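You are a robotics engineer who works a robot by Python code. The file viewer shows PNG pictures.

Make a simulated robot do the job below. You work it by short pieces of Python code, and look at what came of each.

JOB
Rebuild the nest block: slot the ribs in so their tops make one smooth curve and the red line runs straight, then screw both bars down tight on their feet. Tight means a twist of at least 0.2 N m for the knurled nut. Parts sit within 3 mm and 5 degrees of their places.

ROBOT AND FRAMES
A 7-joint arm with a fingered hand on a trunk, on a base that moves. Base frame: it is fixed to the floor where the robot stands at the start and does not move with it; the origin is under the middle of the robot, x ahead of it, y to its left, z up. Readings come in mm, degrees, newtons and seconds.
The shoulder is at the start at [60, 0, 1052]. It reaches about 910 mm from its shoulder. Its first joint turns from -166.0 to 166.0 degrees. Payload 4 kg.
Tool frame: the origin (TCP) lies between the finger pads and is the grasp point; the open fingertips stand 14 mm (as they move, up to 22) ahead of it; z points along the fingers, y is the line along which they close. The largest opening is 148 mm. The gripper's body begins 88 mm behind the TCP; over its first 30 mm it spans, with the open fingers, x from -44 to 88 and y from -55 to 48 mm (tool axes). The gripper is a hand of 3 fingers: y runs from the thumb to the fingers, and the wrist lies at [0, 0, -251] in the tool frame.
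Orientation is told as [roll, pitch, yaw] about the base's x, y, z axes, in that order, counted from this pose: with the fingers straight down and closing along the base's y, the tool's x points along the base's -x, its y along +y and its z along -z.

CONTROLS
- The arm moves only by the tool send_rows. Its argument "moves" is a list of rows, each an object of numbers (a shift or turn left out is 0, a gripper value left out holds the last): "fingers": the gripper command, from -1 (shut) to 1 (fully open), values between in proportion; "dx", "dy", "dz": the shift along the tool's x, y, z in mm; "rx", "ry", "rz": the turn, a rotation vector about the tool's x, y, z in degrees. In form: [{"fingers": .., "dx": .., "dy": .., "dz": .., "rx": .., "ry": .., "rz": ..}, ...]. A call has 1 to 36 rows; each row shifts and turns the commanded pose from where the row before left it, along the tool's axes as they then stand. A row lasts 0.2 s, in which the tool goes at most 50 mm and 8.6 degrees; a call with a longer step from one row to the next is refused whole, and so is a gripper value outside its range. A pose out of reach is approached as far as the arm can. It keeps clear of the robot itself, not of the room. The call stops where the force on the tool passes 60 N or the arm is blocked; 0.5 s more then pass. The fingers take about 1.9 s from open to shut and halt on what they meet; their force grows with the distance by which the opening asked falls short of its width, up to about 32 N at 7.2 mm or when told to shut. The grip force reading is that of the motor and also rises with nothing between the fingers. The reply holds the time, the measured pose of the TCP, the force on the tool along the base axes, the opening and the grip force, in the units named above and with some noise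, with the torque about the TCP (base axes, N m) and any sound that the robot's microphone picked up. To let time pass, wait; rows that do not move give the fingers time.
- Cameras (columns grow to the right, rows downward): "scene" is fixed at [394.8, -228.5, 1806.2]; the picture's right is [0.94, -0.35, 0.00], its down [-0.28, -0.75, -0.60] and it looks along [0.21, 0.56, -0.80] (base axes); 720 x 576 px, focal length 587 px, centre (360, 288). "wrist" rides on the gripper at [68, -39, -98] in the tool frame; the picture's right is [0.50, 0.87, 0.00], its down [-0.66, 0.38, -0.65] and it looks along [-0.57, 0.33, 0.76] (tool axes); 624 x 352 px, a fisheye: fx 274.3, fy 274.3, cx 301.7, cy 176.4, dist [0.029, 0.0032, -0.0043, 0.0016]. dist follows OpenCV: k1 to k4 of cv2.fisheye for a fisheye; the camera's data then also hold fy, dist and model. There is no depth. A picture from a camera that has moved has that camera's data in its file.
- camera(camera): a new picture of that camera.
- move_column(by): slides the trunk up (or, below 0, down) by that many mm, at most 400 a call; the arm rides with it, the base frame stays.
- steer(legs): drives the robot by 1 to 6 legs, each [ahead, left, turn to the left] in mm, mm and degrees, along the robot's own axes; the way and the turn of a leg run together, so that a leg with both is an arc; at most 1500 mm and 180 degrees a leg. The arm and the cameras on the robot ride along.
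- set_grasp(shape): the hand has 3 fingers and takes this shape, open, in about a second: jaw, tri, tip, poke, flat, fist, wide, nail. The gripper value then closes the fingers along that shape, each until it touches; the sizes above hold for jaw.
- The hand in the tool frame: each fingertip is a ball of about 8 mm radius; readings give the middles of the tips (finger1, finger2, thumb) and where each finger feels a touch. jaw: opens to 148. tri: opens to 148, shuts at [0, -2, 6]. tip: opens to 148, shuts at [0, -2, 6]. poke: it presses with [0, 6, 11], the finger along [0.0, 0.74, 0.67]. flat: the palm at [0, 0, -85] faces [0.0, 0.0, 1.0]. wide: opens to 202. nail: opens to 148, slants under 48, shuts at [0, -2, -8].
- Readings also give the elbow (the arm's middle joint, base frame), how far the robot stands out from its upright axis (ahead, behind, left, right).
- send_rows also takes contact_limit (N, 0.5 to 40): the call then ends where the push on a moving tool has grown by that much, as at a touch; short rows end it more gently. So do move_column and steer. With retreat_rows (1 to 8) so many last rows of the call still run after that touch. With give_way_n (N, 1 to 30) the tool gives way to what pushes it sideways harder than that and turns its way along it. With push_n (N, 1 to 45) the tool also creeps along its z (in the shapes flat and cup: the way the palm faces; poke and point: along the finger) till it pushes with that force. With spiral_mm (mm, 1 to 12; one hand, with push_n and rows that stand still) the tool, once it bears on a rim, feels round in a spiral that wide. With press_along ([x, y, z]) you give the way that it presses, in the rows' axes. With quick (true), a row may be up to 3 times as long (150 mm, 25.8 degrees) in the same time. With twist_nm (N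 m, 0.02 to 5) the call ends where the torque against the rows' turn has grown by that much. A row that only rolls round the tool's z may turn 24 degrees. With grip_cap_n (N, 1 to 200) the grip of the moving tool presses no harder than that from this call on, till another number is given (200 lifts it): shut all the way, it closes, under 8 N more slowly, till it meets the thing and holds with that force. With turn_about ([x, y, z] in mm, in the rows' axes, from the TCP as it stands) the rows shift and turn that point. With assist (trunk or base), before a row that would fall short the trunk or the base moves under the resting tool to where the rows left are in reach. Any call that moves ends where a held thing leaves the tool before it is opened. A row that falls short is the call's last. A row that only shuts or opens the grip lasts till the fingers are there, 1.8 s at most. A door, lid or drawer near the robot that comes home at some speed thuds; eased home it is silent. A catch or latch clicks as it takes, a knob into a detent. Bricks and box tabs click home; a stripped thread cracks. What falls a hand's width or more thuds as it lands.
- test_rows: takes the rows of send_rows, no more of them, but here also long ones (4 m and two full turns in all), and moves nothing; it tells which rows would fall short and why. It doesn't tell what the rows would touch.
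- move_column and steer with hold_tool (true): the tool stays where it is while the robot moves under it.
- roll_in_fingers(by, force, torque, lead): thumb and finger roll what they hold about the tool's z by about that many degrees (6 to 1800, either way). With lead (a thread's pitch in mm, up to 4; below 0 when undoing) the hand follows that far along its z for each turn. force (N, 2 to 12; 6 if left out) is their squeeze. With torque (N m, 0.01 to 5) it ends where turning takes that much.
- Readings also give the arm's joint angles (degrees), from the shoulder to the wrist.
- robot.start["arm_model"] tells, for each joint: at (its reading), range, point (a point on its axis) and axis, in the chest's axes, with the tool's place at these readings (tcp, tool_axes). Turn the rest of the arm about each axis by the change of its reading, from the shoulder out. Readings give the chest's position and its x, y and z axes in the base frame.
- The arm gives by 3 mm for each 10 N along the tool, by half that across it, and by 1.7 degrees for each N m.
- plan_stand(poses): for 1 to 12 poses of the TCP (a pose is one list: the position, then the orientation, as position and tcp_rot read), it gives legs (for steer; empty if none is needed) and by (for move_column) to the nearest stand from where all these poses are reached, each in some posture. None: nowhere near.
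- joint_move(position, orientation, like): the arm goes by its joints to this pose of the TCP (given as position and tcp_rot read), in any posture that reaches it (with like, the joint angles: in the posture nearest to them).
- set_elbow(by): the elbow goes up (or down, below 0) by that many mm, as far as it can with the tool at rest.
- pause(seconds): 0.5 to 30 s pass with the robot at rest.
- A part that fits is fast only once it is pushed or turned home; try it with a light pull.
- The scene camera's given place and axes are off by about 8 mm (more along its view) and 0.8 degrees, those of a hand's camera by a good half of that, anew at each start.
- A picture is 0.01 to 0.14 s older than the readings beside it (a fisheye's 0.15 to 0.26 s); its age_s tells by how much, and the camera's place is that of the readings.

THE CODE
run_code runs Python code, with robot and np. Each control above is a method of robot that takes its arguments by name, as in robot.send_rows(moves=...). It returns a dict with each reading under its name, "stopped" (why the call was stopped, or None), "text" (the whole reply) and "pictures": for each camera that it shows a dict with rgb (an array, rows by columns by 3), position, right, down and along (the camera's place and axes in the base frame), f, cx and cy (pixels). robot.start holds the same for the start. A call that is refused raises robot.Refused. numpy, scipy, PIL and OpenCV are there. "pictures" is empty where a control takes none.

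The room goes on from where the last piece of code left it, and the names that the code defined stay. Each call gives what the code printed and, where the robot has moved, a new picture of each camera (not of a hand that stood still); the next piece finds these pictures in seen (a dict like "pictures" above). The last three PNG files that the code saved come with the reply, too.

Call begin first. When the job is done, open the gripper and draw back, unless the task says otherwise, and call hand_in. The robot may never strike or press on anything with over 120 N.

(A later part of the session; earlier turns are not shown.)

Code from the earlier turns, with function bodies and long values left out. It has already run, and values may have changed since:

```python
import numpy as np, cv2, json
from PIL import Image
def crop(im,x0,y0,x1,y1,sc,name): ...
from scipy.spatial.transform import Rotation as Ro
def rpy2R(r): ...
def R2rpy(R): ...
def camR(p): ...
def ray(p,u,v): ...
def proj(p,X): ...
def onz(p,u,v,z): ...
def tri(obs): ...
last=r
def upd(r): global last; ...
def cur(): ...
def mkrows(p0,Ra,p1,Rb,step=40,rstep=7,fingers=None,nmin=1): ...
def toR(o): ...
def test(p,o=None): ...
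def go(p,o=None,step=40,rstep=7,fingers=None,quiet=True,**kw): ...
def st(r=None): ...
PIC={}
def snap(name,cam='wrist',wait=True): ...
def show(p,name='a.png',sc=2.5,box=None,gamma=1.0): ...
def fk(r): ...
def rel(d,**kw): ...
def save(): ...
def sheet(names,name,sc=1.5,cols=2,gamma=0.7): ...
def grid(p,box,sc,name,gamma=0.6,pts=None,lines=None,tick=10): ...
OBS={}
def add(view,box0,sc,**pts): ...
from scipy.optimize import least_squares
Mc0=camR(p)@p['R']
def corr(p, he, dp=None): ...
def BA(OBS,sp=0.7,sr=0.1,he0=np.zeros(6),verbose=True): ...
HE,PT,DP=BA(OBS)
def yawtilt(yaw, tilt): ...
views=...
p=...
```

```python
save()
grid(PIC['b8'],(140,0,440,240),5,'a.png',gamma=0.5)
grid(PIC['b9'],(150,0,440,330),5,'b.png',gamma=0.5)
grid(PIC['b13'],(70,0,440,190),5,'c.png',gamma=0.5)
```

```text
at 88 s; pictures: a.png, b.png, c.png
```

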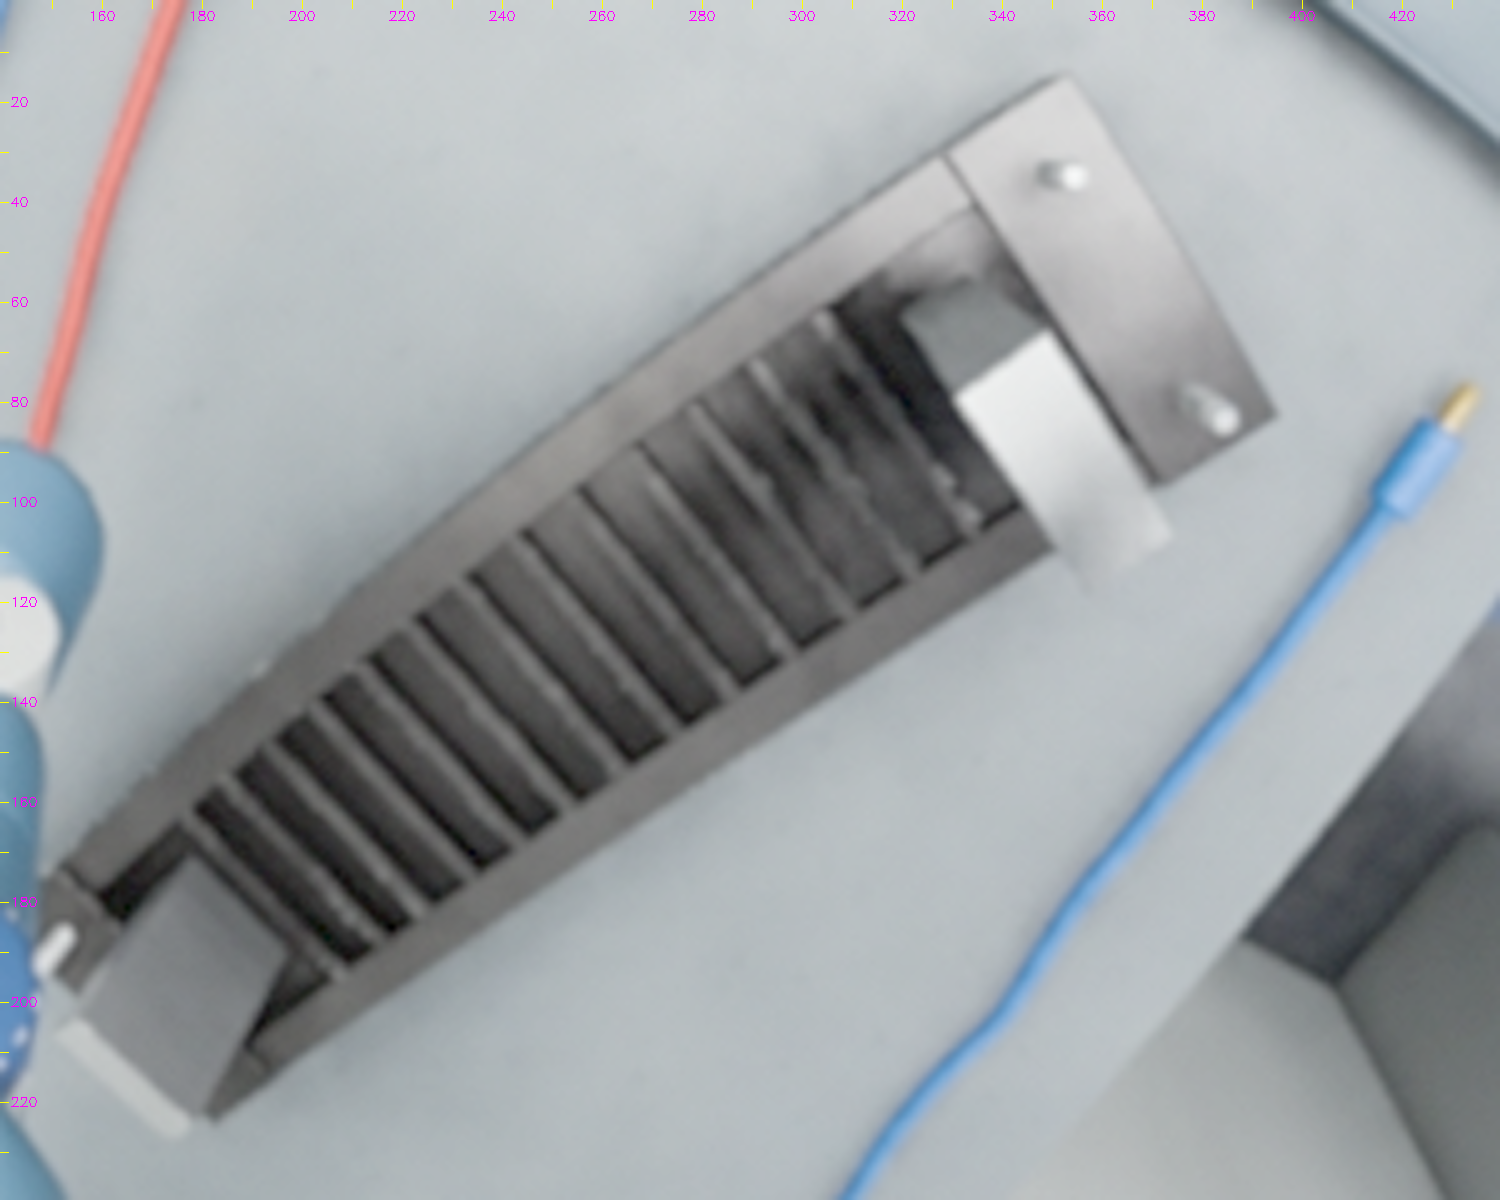

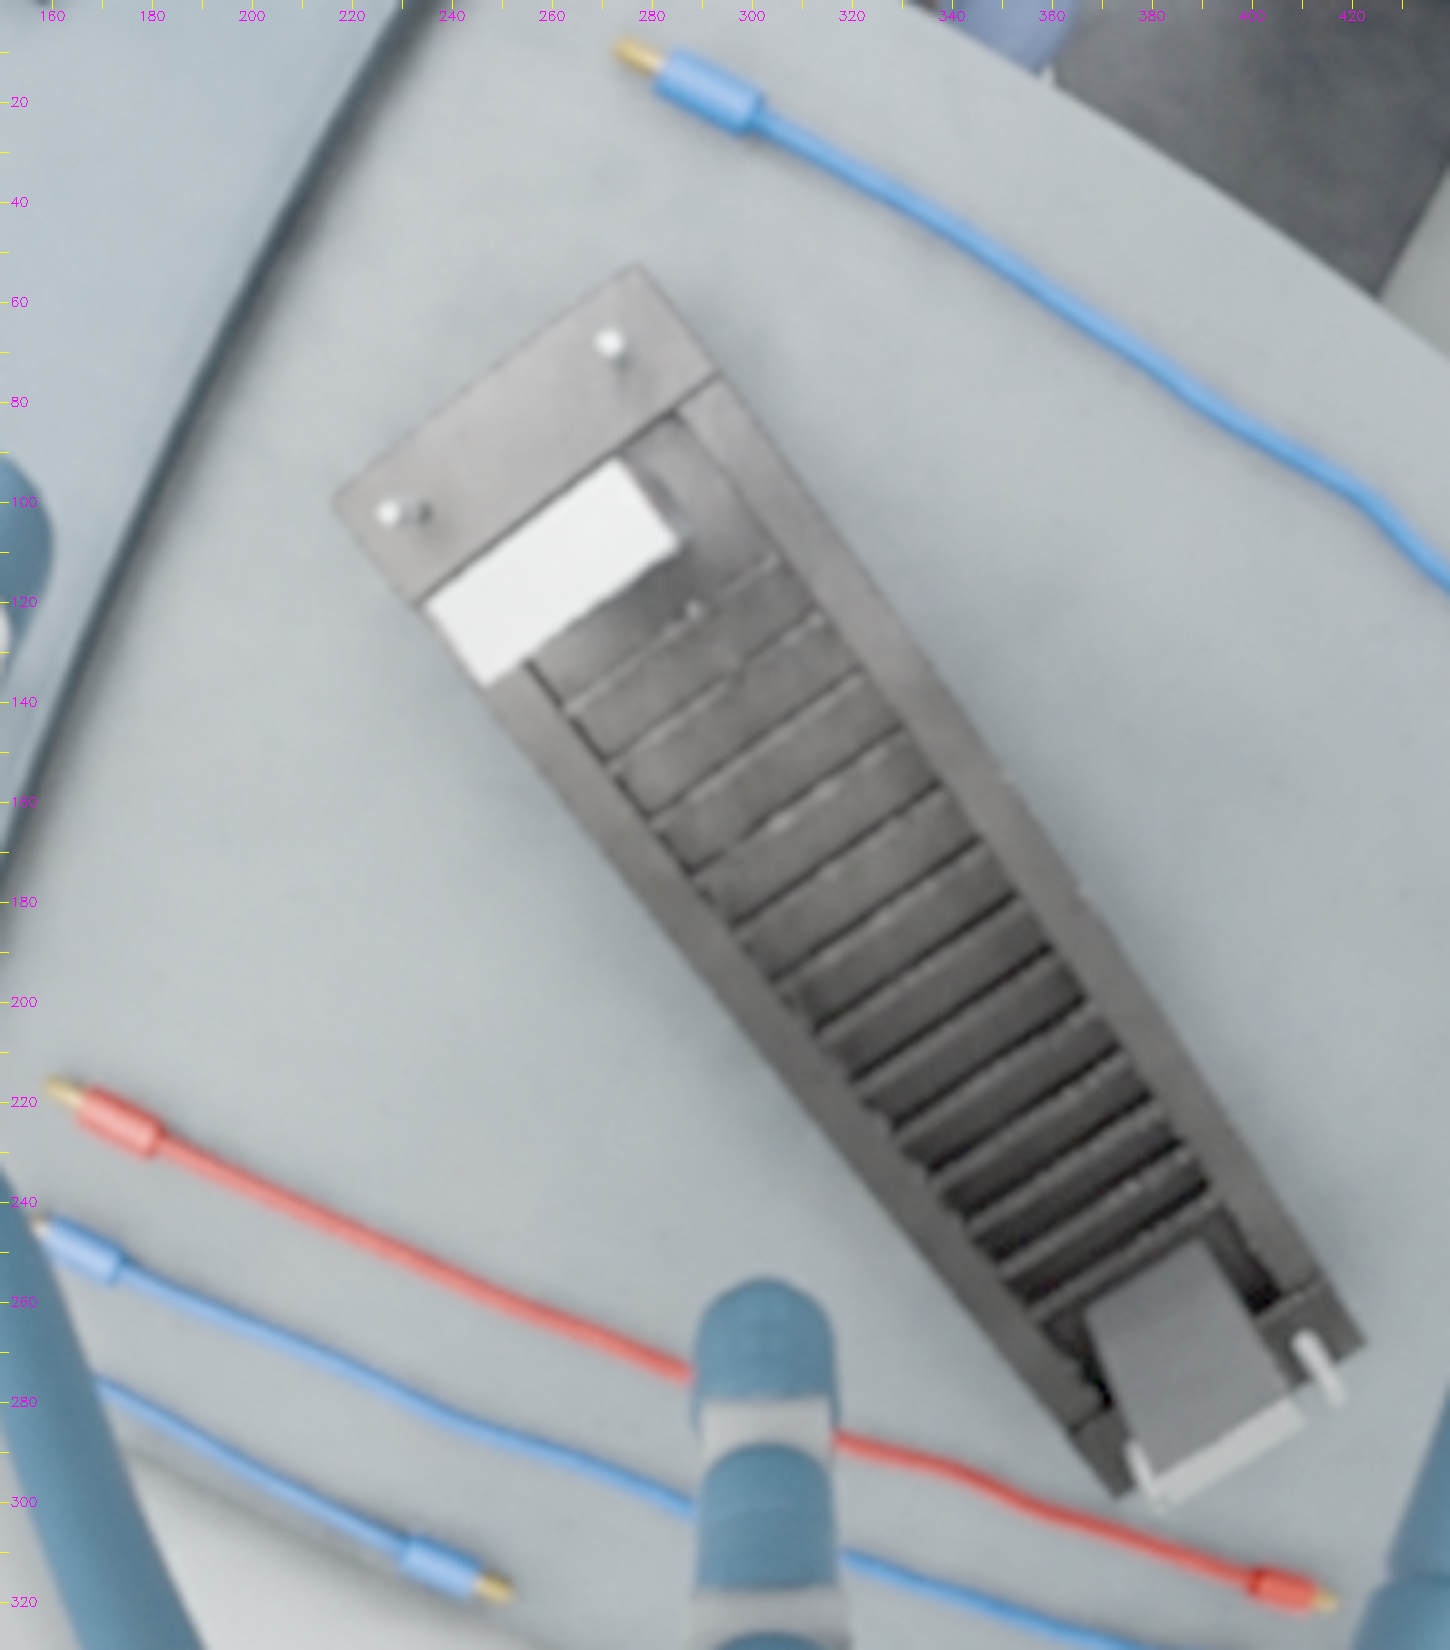

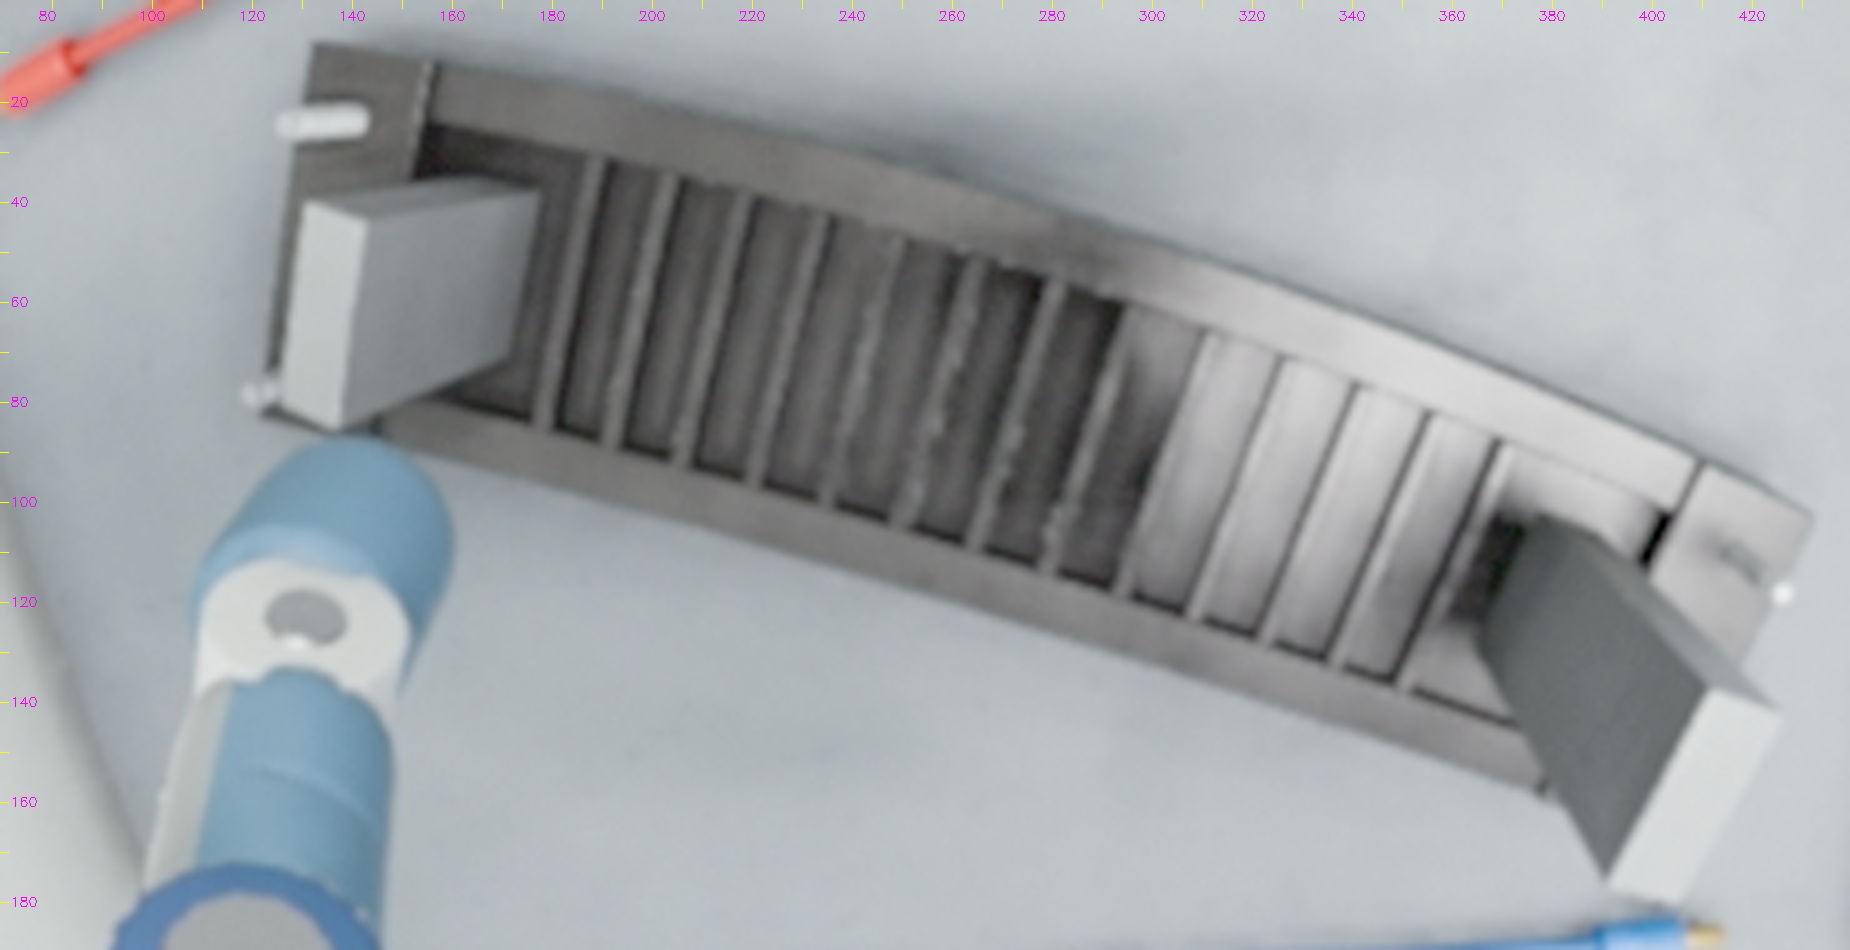

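```python
grid(PIC['b10'],(170,30,550,200),5,'a.png',gamma=0.5)
grid(PIC['b11'],(180,110,430,230),6,'b.png',gamma=0.5)
grid(PIC['b12'],(270,50,530,220),6,'c.png',gamma=0.5)
```

```text
at 88 s; pictures: a.png, b.png, c.png
```

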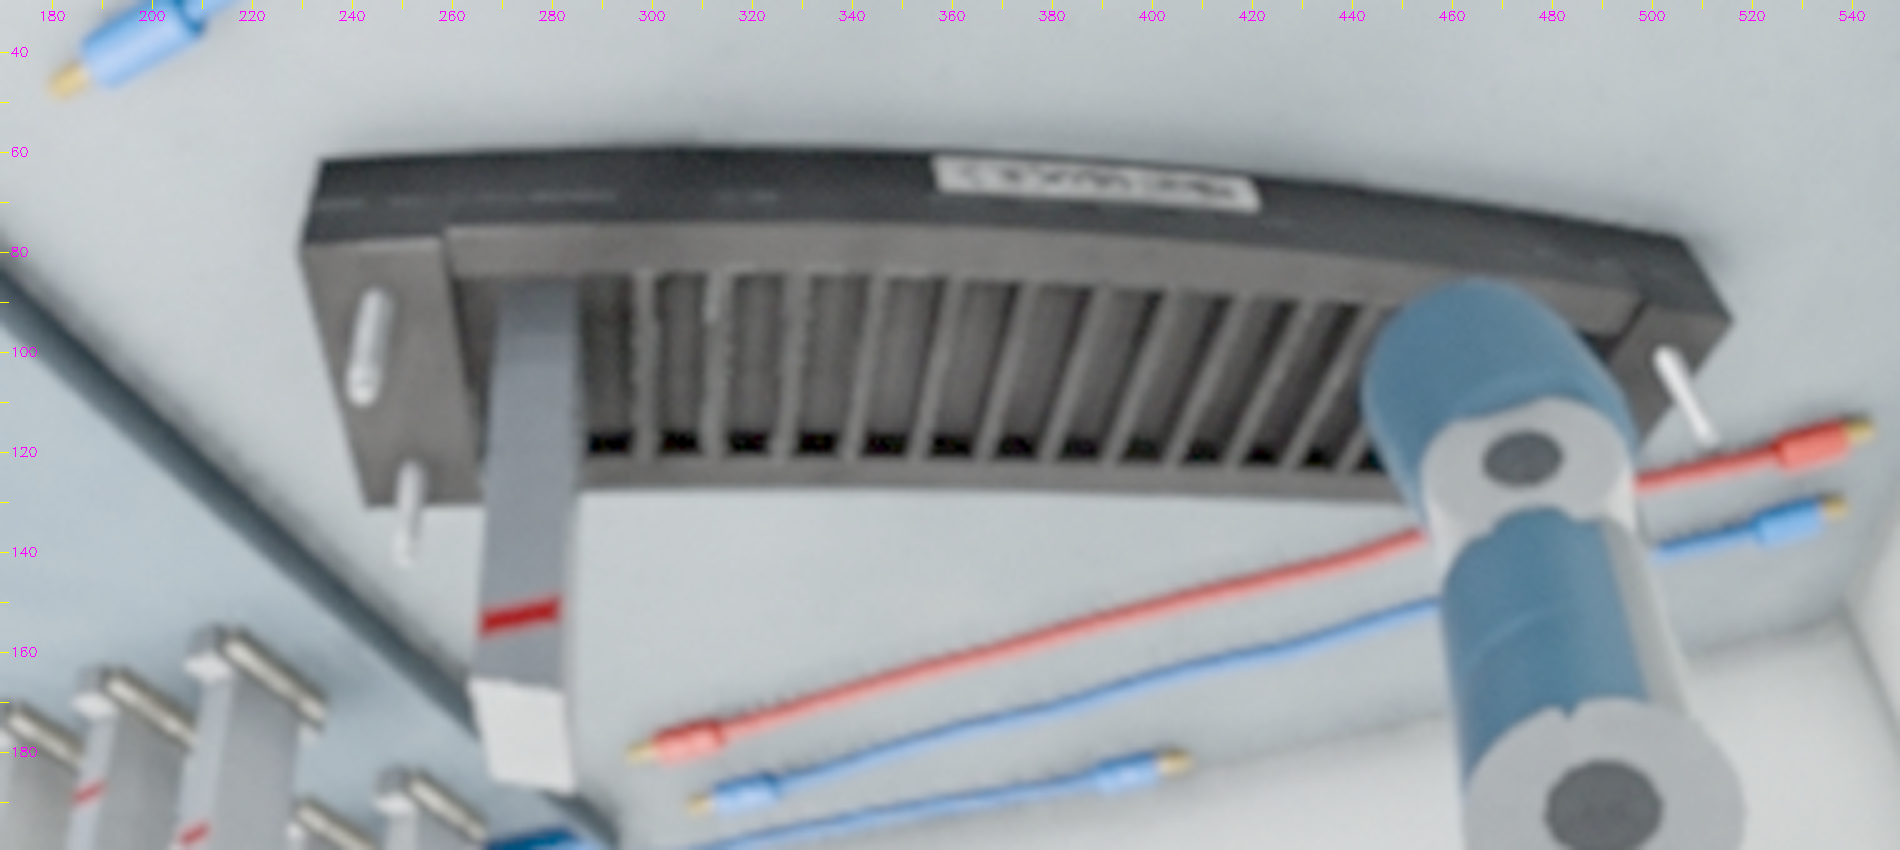

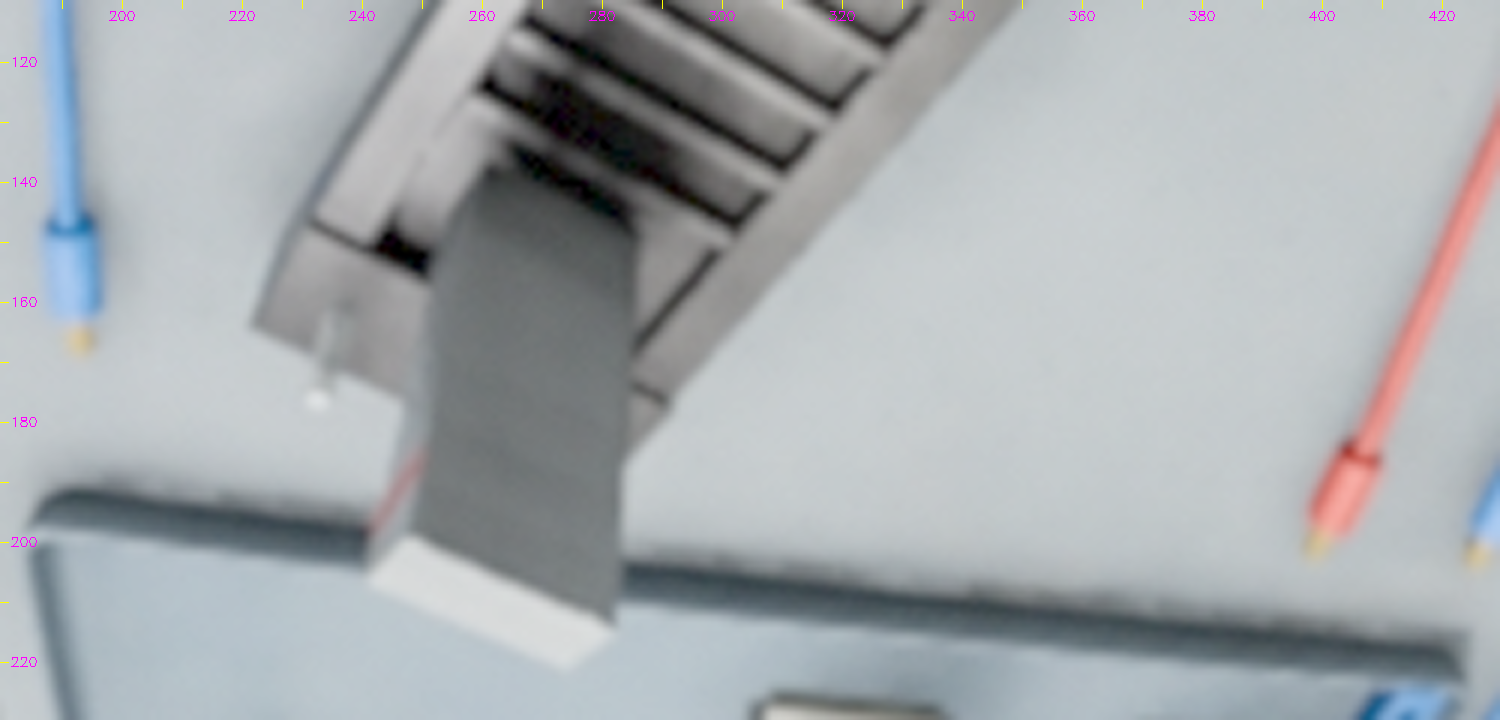

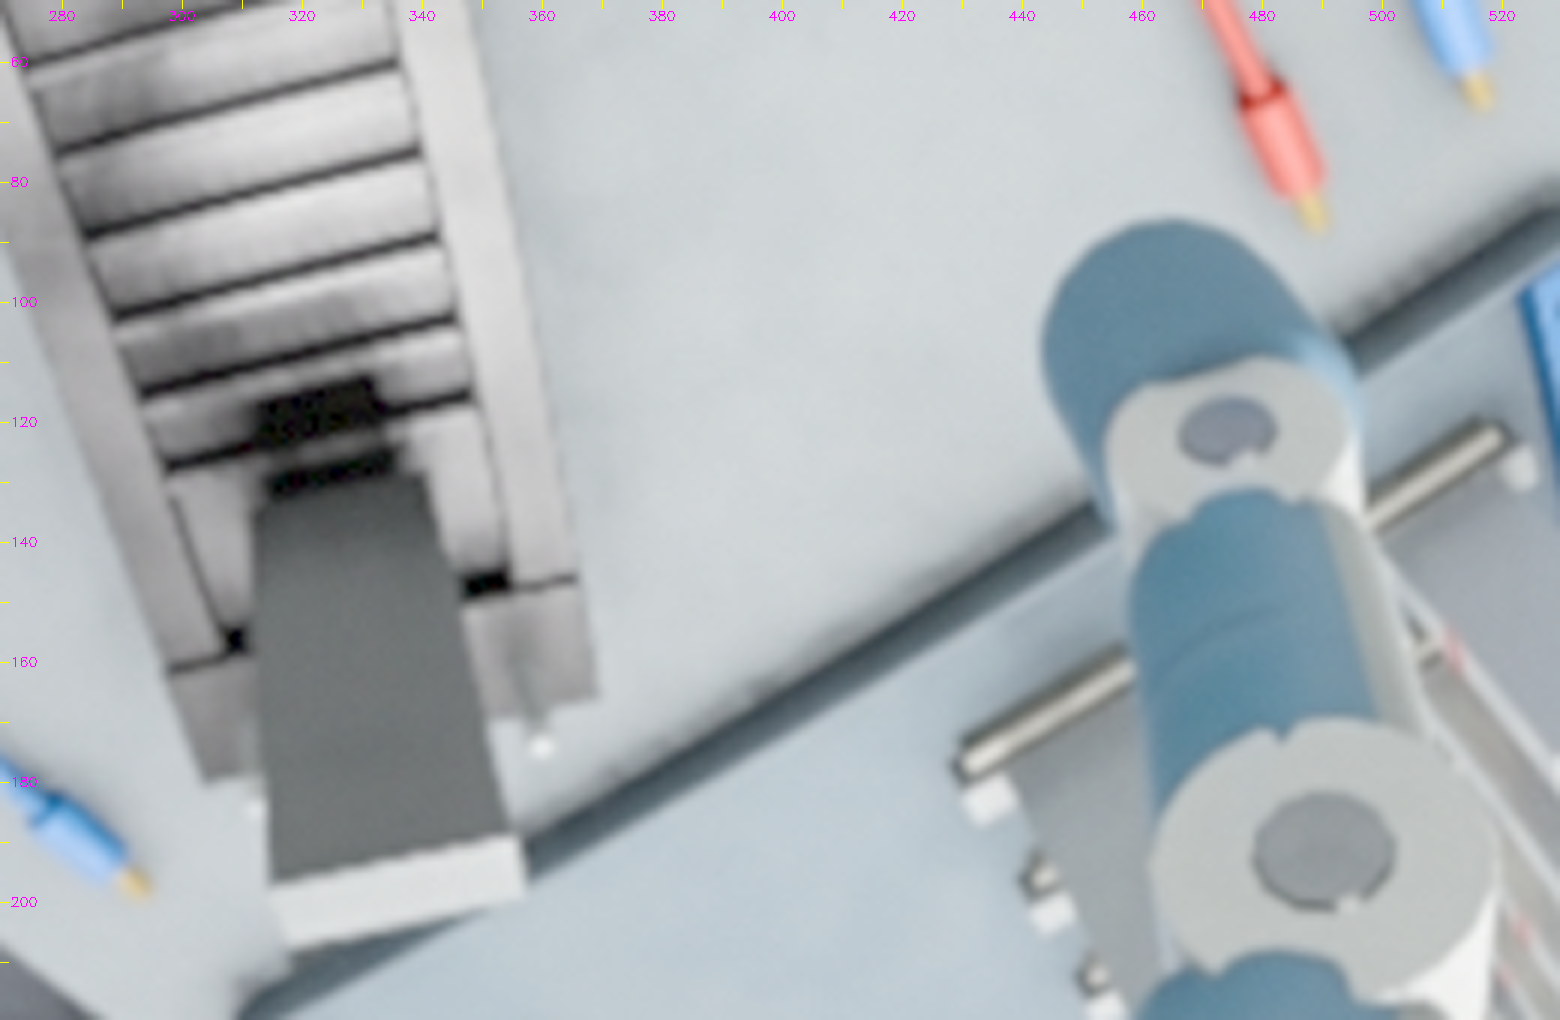

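```python
add('b8',(140,0),5,B=(1068,73),A=(1279,414),sNR=(1073,177),sNL=(1224,420),P3=(1047,331),P4=(957,398),P1=(1174,535),C=(214,1122),Q4=(82,1017),Q3=(57,1037),Q1=(178,1139))
add('b9',(150,0),5,A=(637,262),B=(332,500),sNL=(609,343),sNR=(390,514),P1=(616,458),P2=(682,543),P3=(425,605),P4=(486,686),C=(1368,1343),D=(1113,1499),Q2=(1291,1402),Q1=(1305,1421))
add('b13',(70,0),5,D=(313,42),B=(1814,517),sNR=(1783,594),sFR=(288,125),sFL=(254,395),Q3=(305,201),Q4=(366,219),Q2=(341,430),Q1=(281,405),P4=(1711,688),P3=(1782,711),P2=(1606,884),P1=(1681,906))
add('b10',(170,30),5,A=(300,247),A0=(320,159),B=(366,507),C=(1734,321),C0=(1682,238),sNL=(362,394),P1=(471,679),P2=(561,689),P3=(492,780),P4=(575,793),R1o=(481,623),R1i=(560,607))
add('b11',(180,110),6,A=(250,326),sNL=(317,399),P2=(410,535),P1=(367,577),P4=(617,630),P3=(569,670))
add('b12',(270,50),6,B=(600,696),A=(204,783),sNR=(541,746),P2=(271,886),P4=(519,834),P3=(528,896),P1=(287,950))
HE,PT,DP=BA(OBS)
for k,v in PT.items(): print(k,v)
for n,p in PIC.items():
    print(n,p['R'].T@(p['position']-p['tcp']))
```

```text
he [ 8.41 -5.36  1.15 -0.34  0.02 -0.47] +- [0.87 0.71 1.89 0.13 0.15 0.19] rms 0.7696008410470265
b1 [ 0.02  0.32 -0.17  0.03  0.02 -0.  ]
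b10 [ 0.27 -0.34 -0.2  -0.06  0.03 -0.02]
b11 [-0.17 -0.09  0.61 -0.02 -0.01 -0.01]
b12 [-0.2  -0.28  0.17 -0.04 -0.    0.01]
b13 [-0.59  0.02  0.28 -0.03  0.03 -0.03]
b2 [-0.52  0.66  0.62  0.03  0.03  0.01]
b4 [ 0.01 -0.   -0.32  0.03  0.01 -0.  ]
b5 [-0.18  0.47  0.47  0.03 -0.02  0.04]
b6 [-0.16 -0.4  -0.56 -0.05 -0.    0.03]
b7 [ 1.1  -0.09 -0.09 -0.02 -0.03 -0.03]
b8 [ 1.17 -0.47 -0.3   0.01 -0.03 -0.05]
b9 [ 0.07  0.35 -0.32  0.03 -0.02  0.02]
A [522.73 493.87 880.8 ]
B [598.29 459.25 880.78]
A0 [523.05 493.97 851.34]
sNL [541.93 501.04 908.4 ]
sNR [591.13 478.81 908.37]
P1 [559.97 519.16 967.54]
P2 [566.43 533.62 970.33]
P3 [593.02 504.   967.61]
P4 [599.5  518.59 970.92]
R1o [560.1  519.75 956.62]
R1i [566.26 533.01 953.  ]
C [659.22 793.58 880.78]
D [734.76 759.86 880.23]
C0 [658.49 792.87 852.12]
sFL [665.94 774.18 907.82]
sFR [715.08 752.12 907.09]
Q2 [657.77 734.12 940.51]
Q1 [664.17 748.5  934.32]
Q4 [691.1  720.01 939.34]
Q3 [697.56 734.77 933.85]
R2i [656.27 735.07 907.16]
R2o [664.07 749.54 901.25]
b1 [ 69.28 -39.03 -98.63]
b2 [ 67.08 -39.7  -97.4 ]
b3 [ 69.18 -39.92 -99.92]
b4 [ 68.55 -39.2  -97.96]
b5 [ 69.54 -39.3  -97.69]
b6 [ 67.24 -38.49 -97.7 ]
b7 [ 69.36 -37.23 -98.71]
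b8 [ 67.78 -37.22 -99.43]
b9 [ 68.63 -38.72 -97.15]
b10 [ 68.82 -39.45 -98.64]
b11 [ 67.97 -40.55 -97.91]
b12 [ 67.99 -40.05 -98.6 ]
b13 [ 67.45 -39.34 -97.09]
at 88 s; pictures: none, as the robot has not moved
```

```python
def C(p): return corr(p,HE)
def tool_of(p):
    M=camR(p); Rt=M.T@Mc0; return np.array(p['position'])-Rt@Tc,Rt
Tc=np.mean([p['R'].T@(p['position']-p['tcp']) for p in PIC.values()],axis=0); print(Tc)
Mc0=np.mean([camR(p)@p['R'] for p in PIC.values()],axis=0); U,_,Vt=np.linalg.svd(Mc0); Mc0=U@Vt; print(Mc0)
def circ(q,X,r):
    d=X-q['position']; d/=np.linalg.norm(d); a=np.cross(d,[0.3,0.5,0.8]); a/=np.linalg.norm(a); b=np.cross(d,a)
    t=np.linspace(0,2*np.pi,40); return proj(q,X+r*(np.outer(np.cos(t),a)+np.outer(np.sin(t),b)))
p=PIC['b10']; t,Rt=tool_of(p); tips=np.mean([PIC[n]['tips'] for n in PIC],axis=0); print(tips)
c1=grid(p,(90,70,540,330),3,None,lines=[circ(C(p),t+Rt@f,8) for f in tips])
c2=grid(p,(90,70,540,330),3,None,lines=[circ(p,t+Rt@f,8) for f in tips])
Image.fromarray(np.vstack([c1,c2])).save('b.png')
go([560,400,1080],[0,0,-120]); go([560,300,1060],[0,0,-30])
views={'t1':([590,330,1010],yawtilt(-30,10)),'t2':([590,200,1010],yawtilt(-30,10)),'t3':([590,80,1010],yawtilt(-30,10)),
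       't4':([700,80,1030],yawtilt(-30,0)),'t5':([700,200,1030],yawtilt(-30,0)),'t6':([700,330,1030],yawtilt(-30,0))}
for n,(p,o) in views.items():
    t=test(p,o)
    if 'every row' not in t: print(n,t); continue
    go(p,o); snap(n); print(n,last['position'],last['tcp_rot'],last['joint angles'])
sheet([n for n in views if n in PIC],'a.png')
```

```text
[ 68.38 -39.09 -98.22]
[[ 0.5   0.87 -0.  ]
 [-0.66  0.38 -0.65]
 [-0.57  0.33  0.76]]
[[ 70.4  41.5   5.4]
 [-70.9  40.4   6.1]
 [ -0.1 -82.8   6.5]]
go [ 590.  330. 1010.] err [-3.5 -0.4 -0.9] 0.16
t1 [586.9, 329.6, 1009.2] [5.1, -8.8, -30.3] [-16.8, 6.6, -15.3, 112.9, 2.1, 50.6, -60.1]
t2 [589.8, 201.2, 1010.6] [5.1, -8.8, -30.3] [-6.9, 10.3, -26.3, 108.7, 10.0, 52.8, -84.7]
go [ 590.   80. 1010.] err [ 2.4 -0.1  1.4] 0.55
t3 [592.5, 80.0, 1011.5] [5.4, -8.4, -30.4] [9.2, 19.9, -28.2, 96.7, 18.0, 58.8, -104.4]
go [ 700.   80. 1030.] err [-1.9  1.3 -1.4] 0.57
t4 [698.3, 80.9, 1028.4] [-0.4, 0.0, -30.3] [11.6, 44.0, -25.4, 53.8, 17.0, 85.4, -92.1]
go [ 700.  200. 1030.] err [ 0.  -2.4 -4.2] 0.1
t5 [699.9, 197.4, 1025.8] [0.1, 0.0, -29.8] [-2.9, 36.1, -26.0, 68.4, 15.4, 78.8, -82.4]
go [ 700.  330. 1030.] err [1.9 2.  4.6] 0.14
t6 [701.9, 332.1, 1034.3] [0.1, 0.0, -29.8] [-17.7, 33.4, -25.7, 71.0, 14.2, 78.6, -67.7]
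at 105 s; pictures: scene, wrist, b.png, a.png
```

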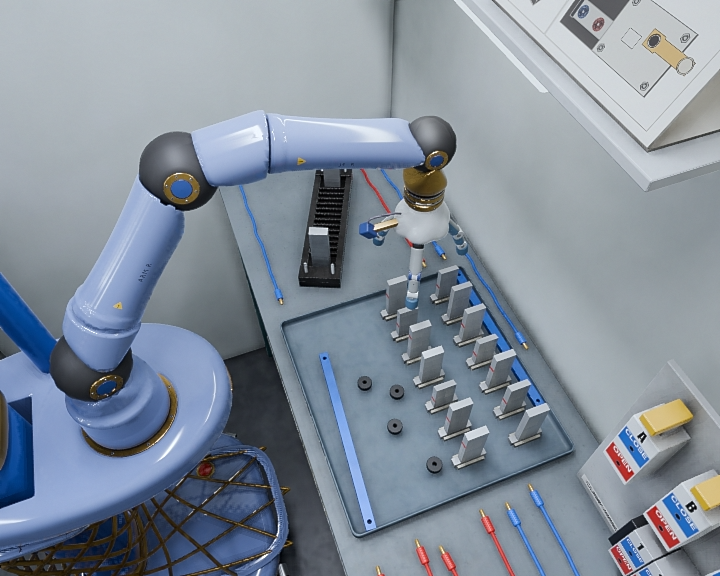

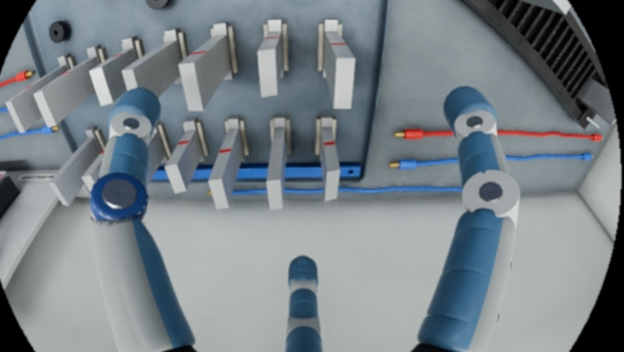

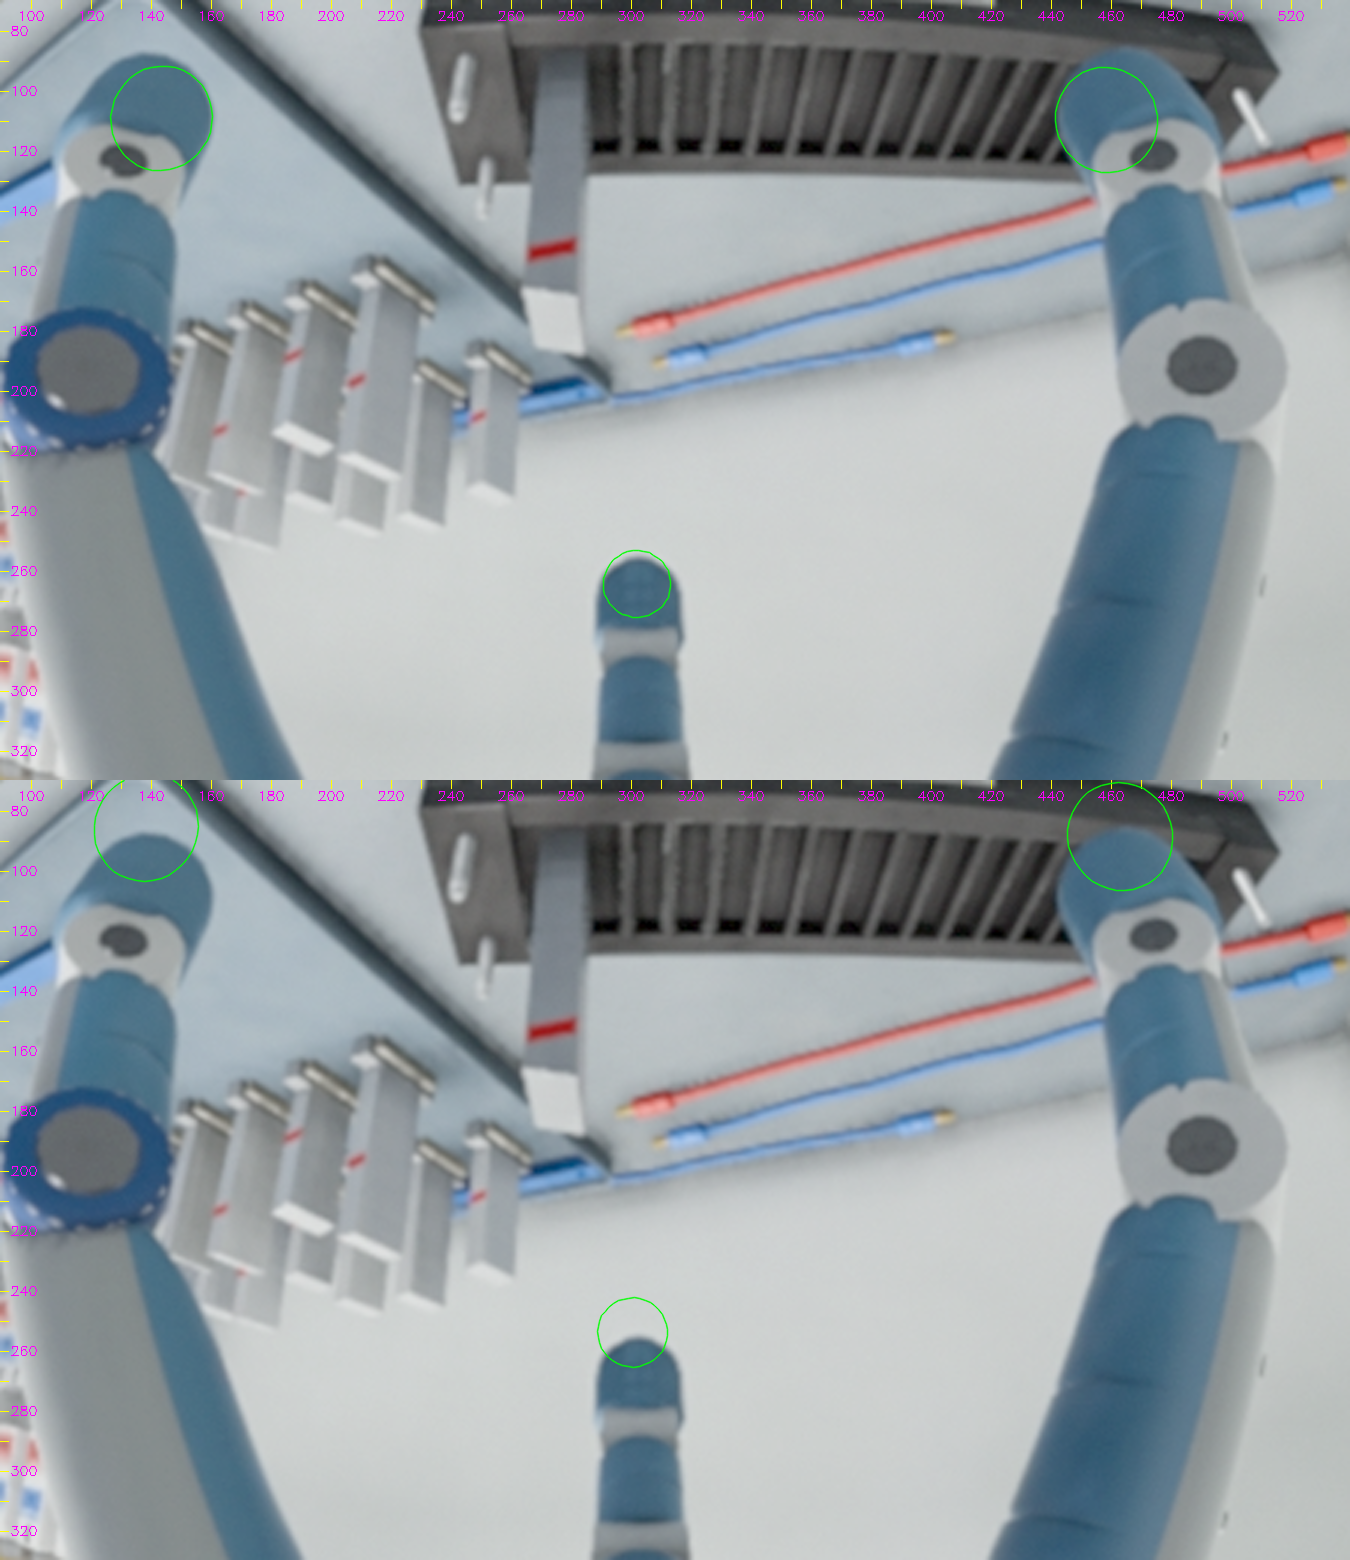

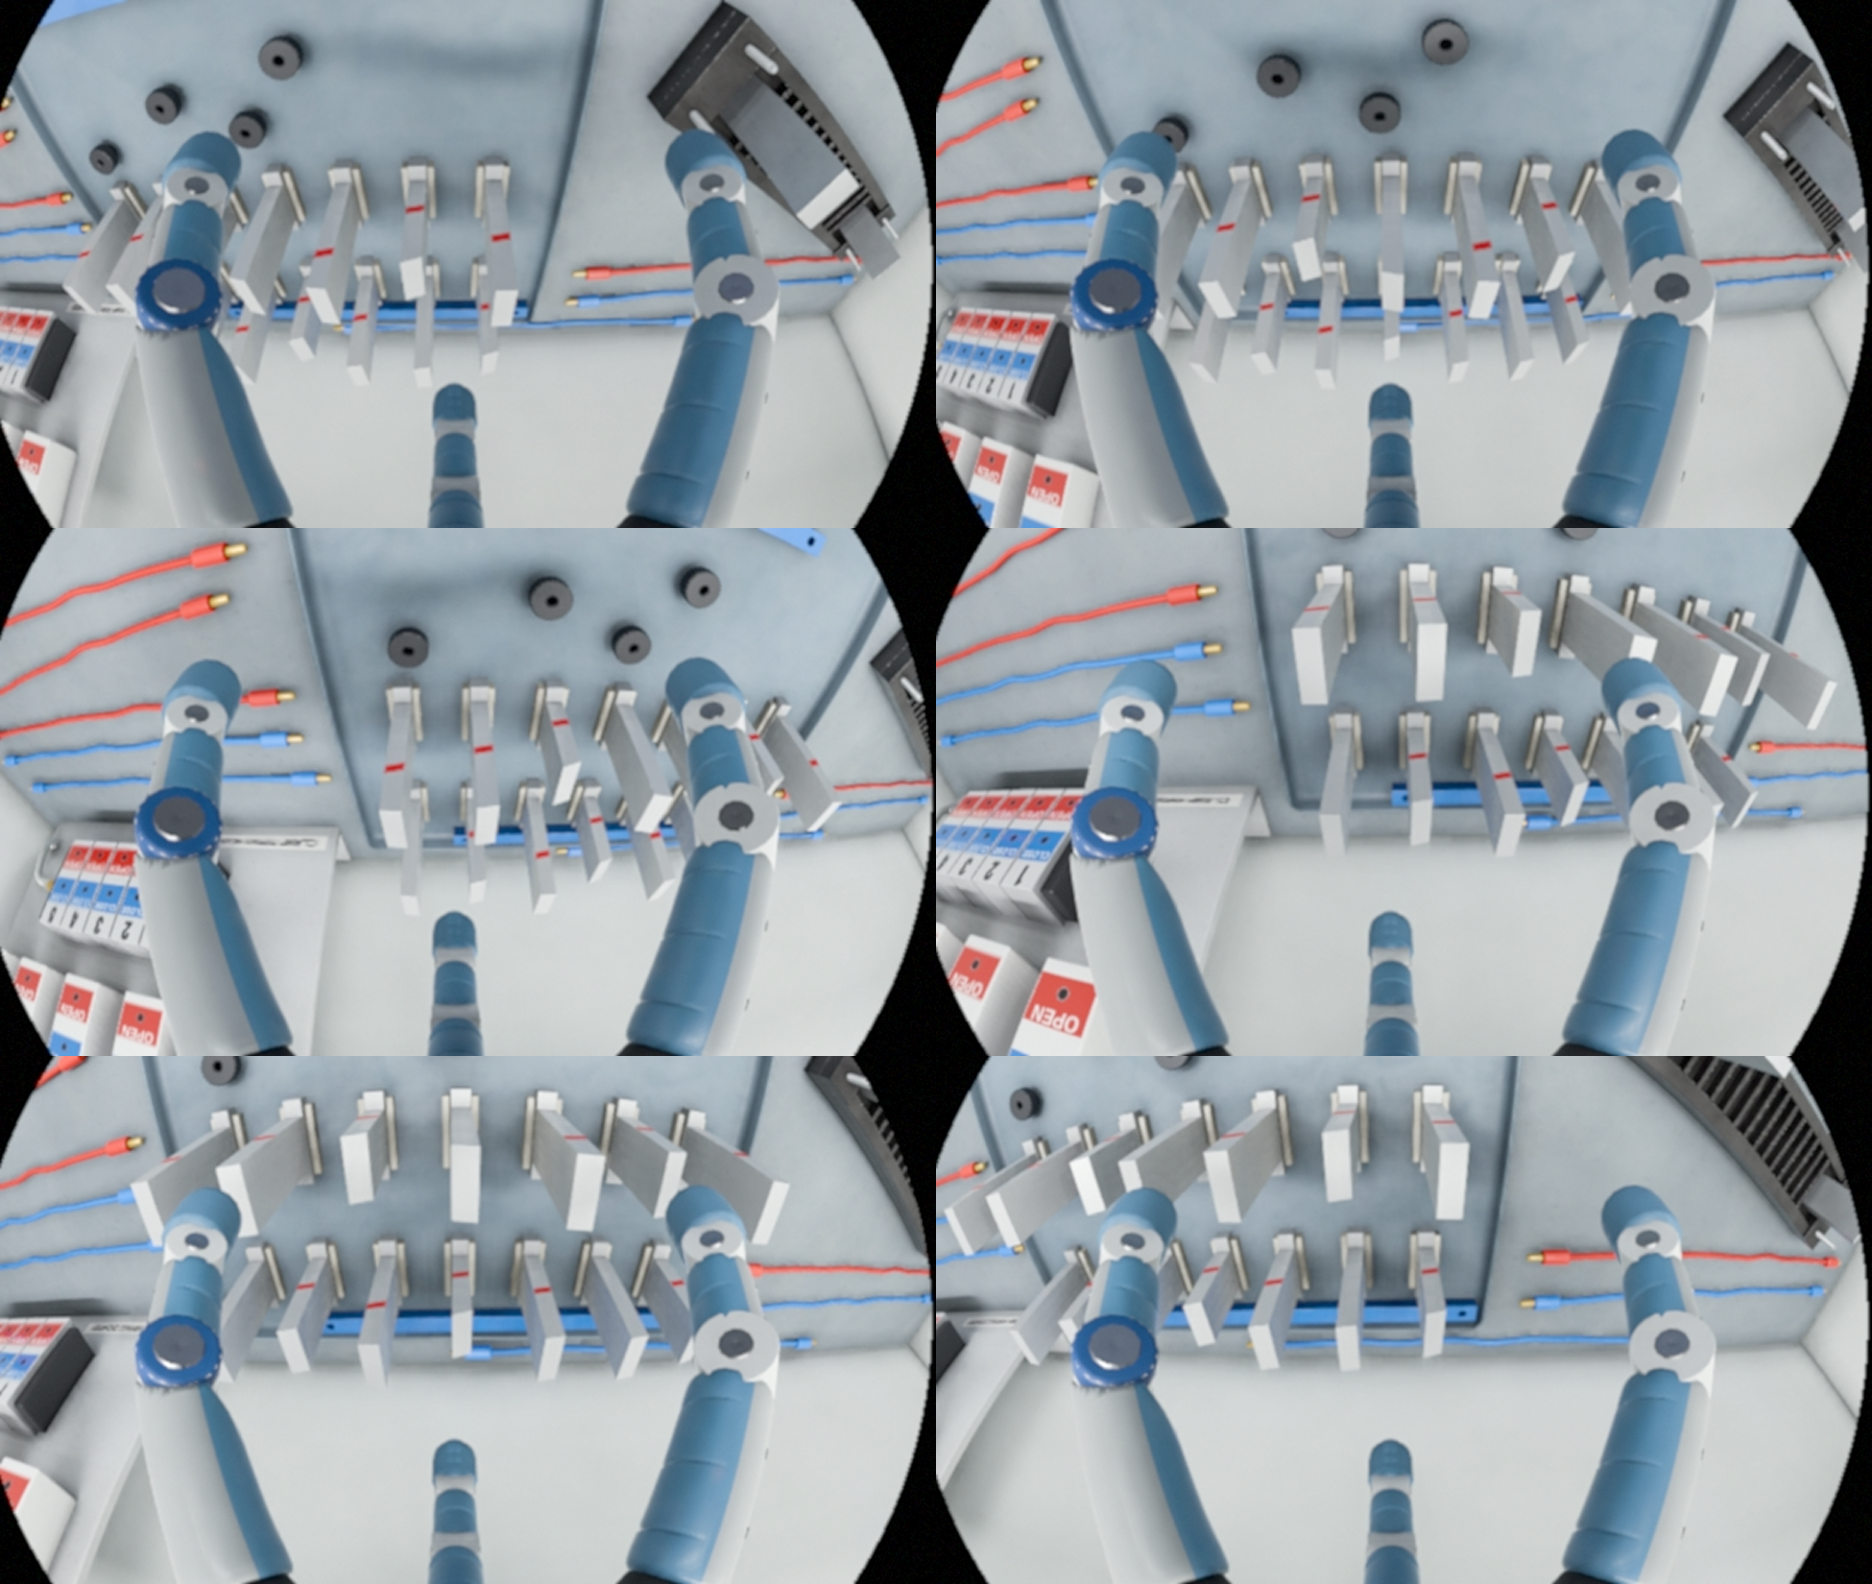

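```python
save()
grid(PIC['t5'],(80,10,540,230),4,'a.png',gamma=1.2)
grid(PIC['t6'],(110,10,400,220),6,'b.png',gamma=1.2)
grid(PIC['t4'],(220,10,500,230),6,'c.png',gamma=1.2)
```

```text
at 105 s; pictures: a.png, b.png, c.png
```

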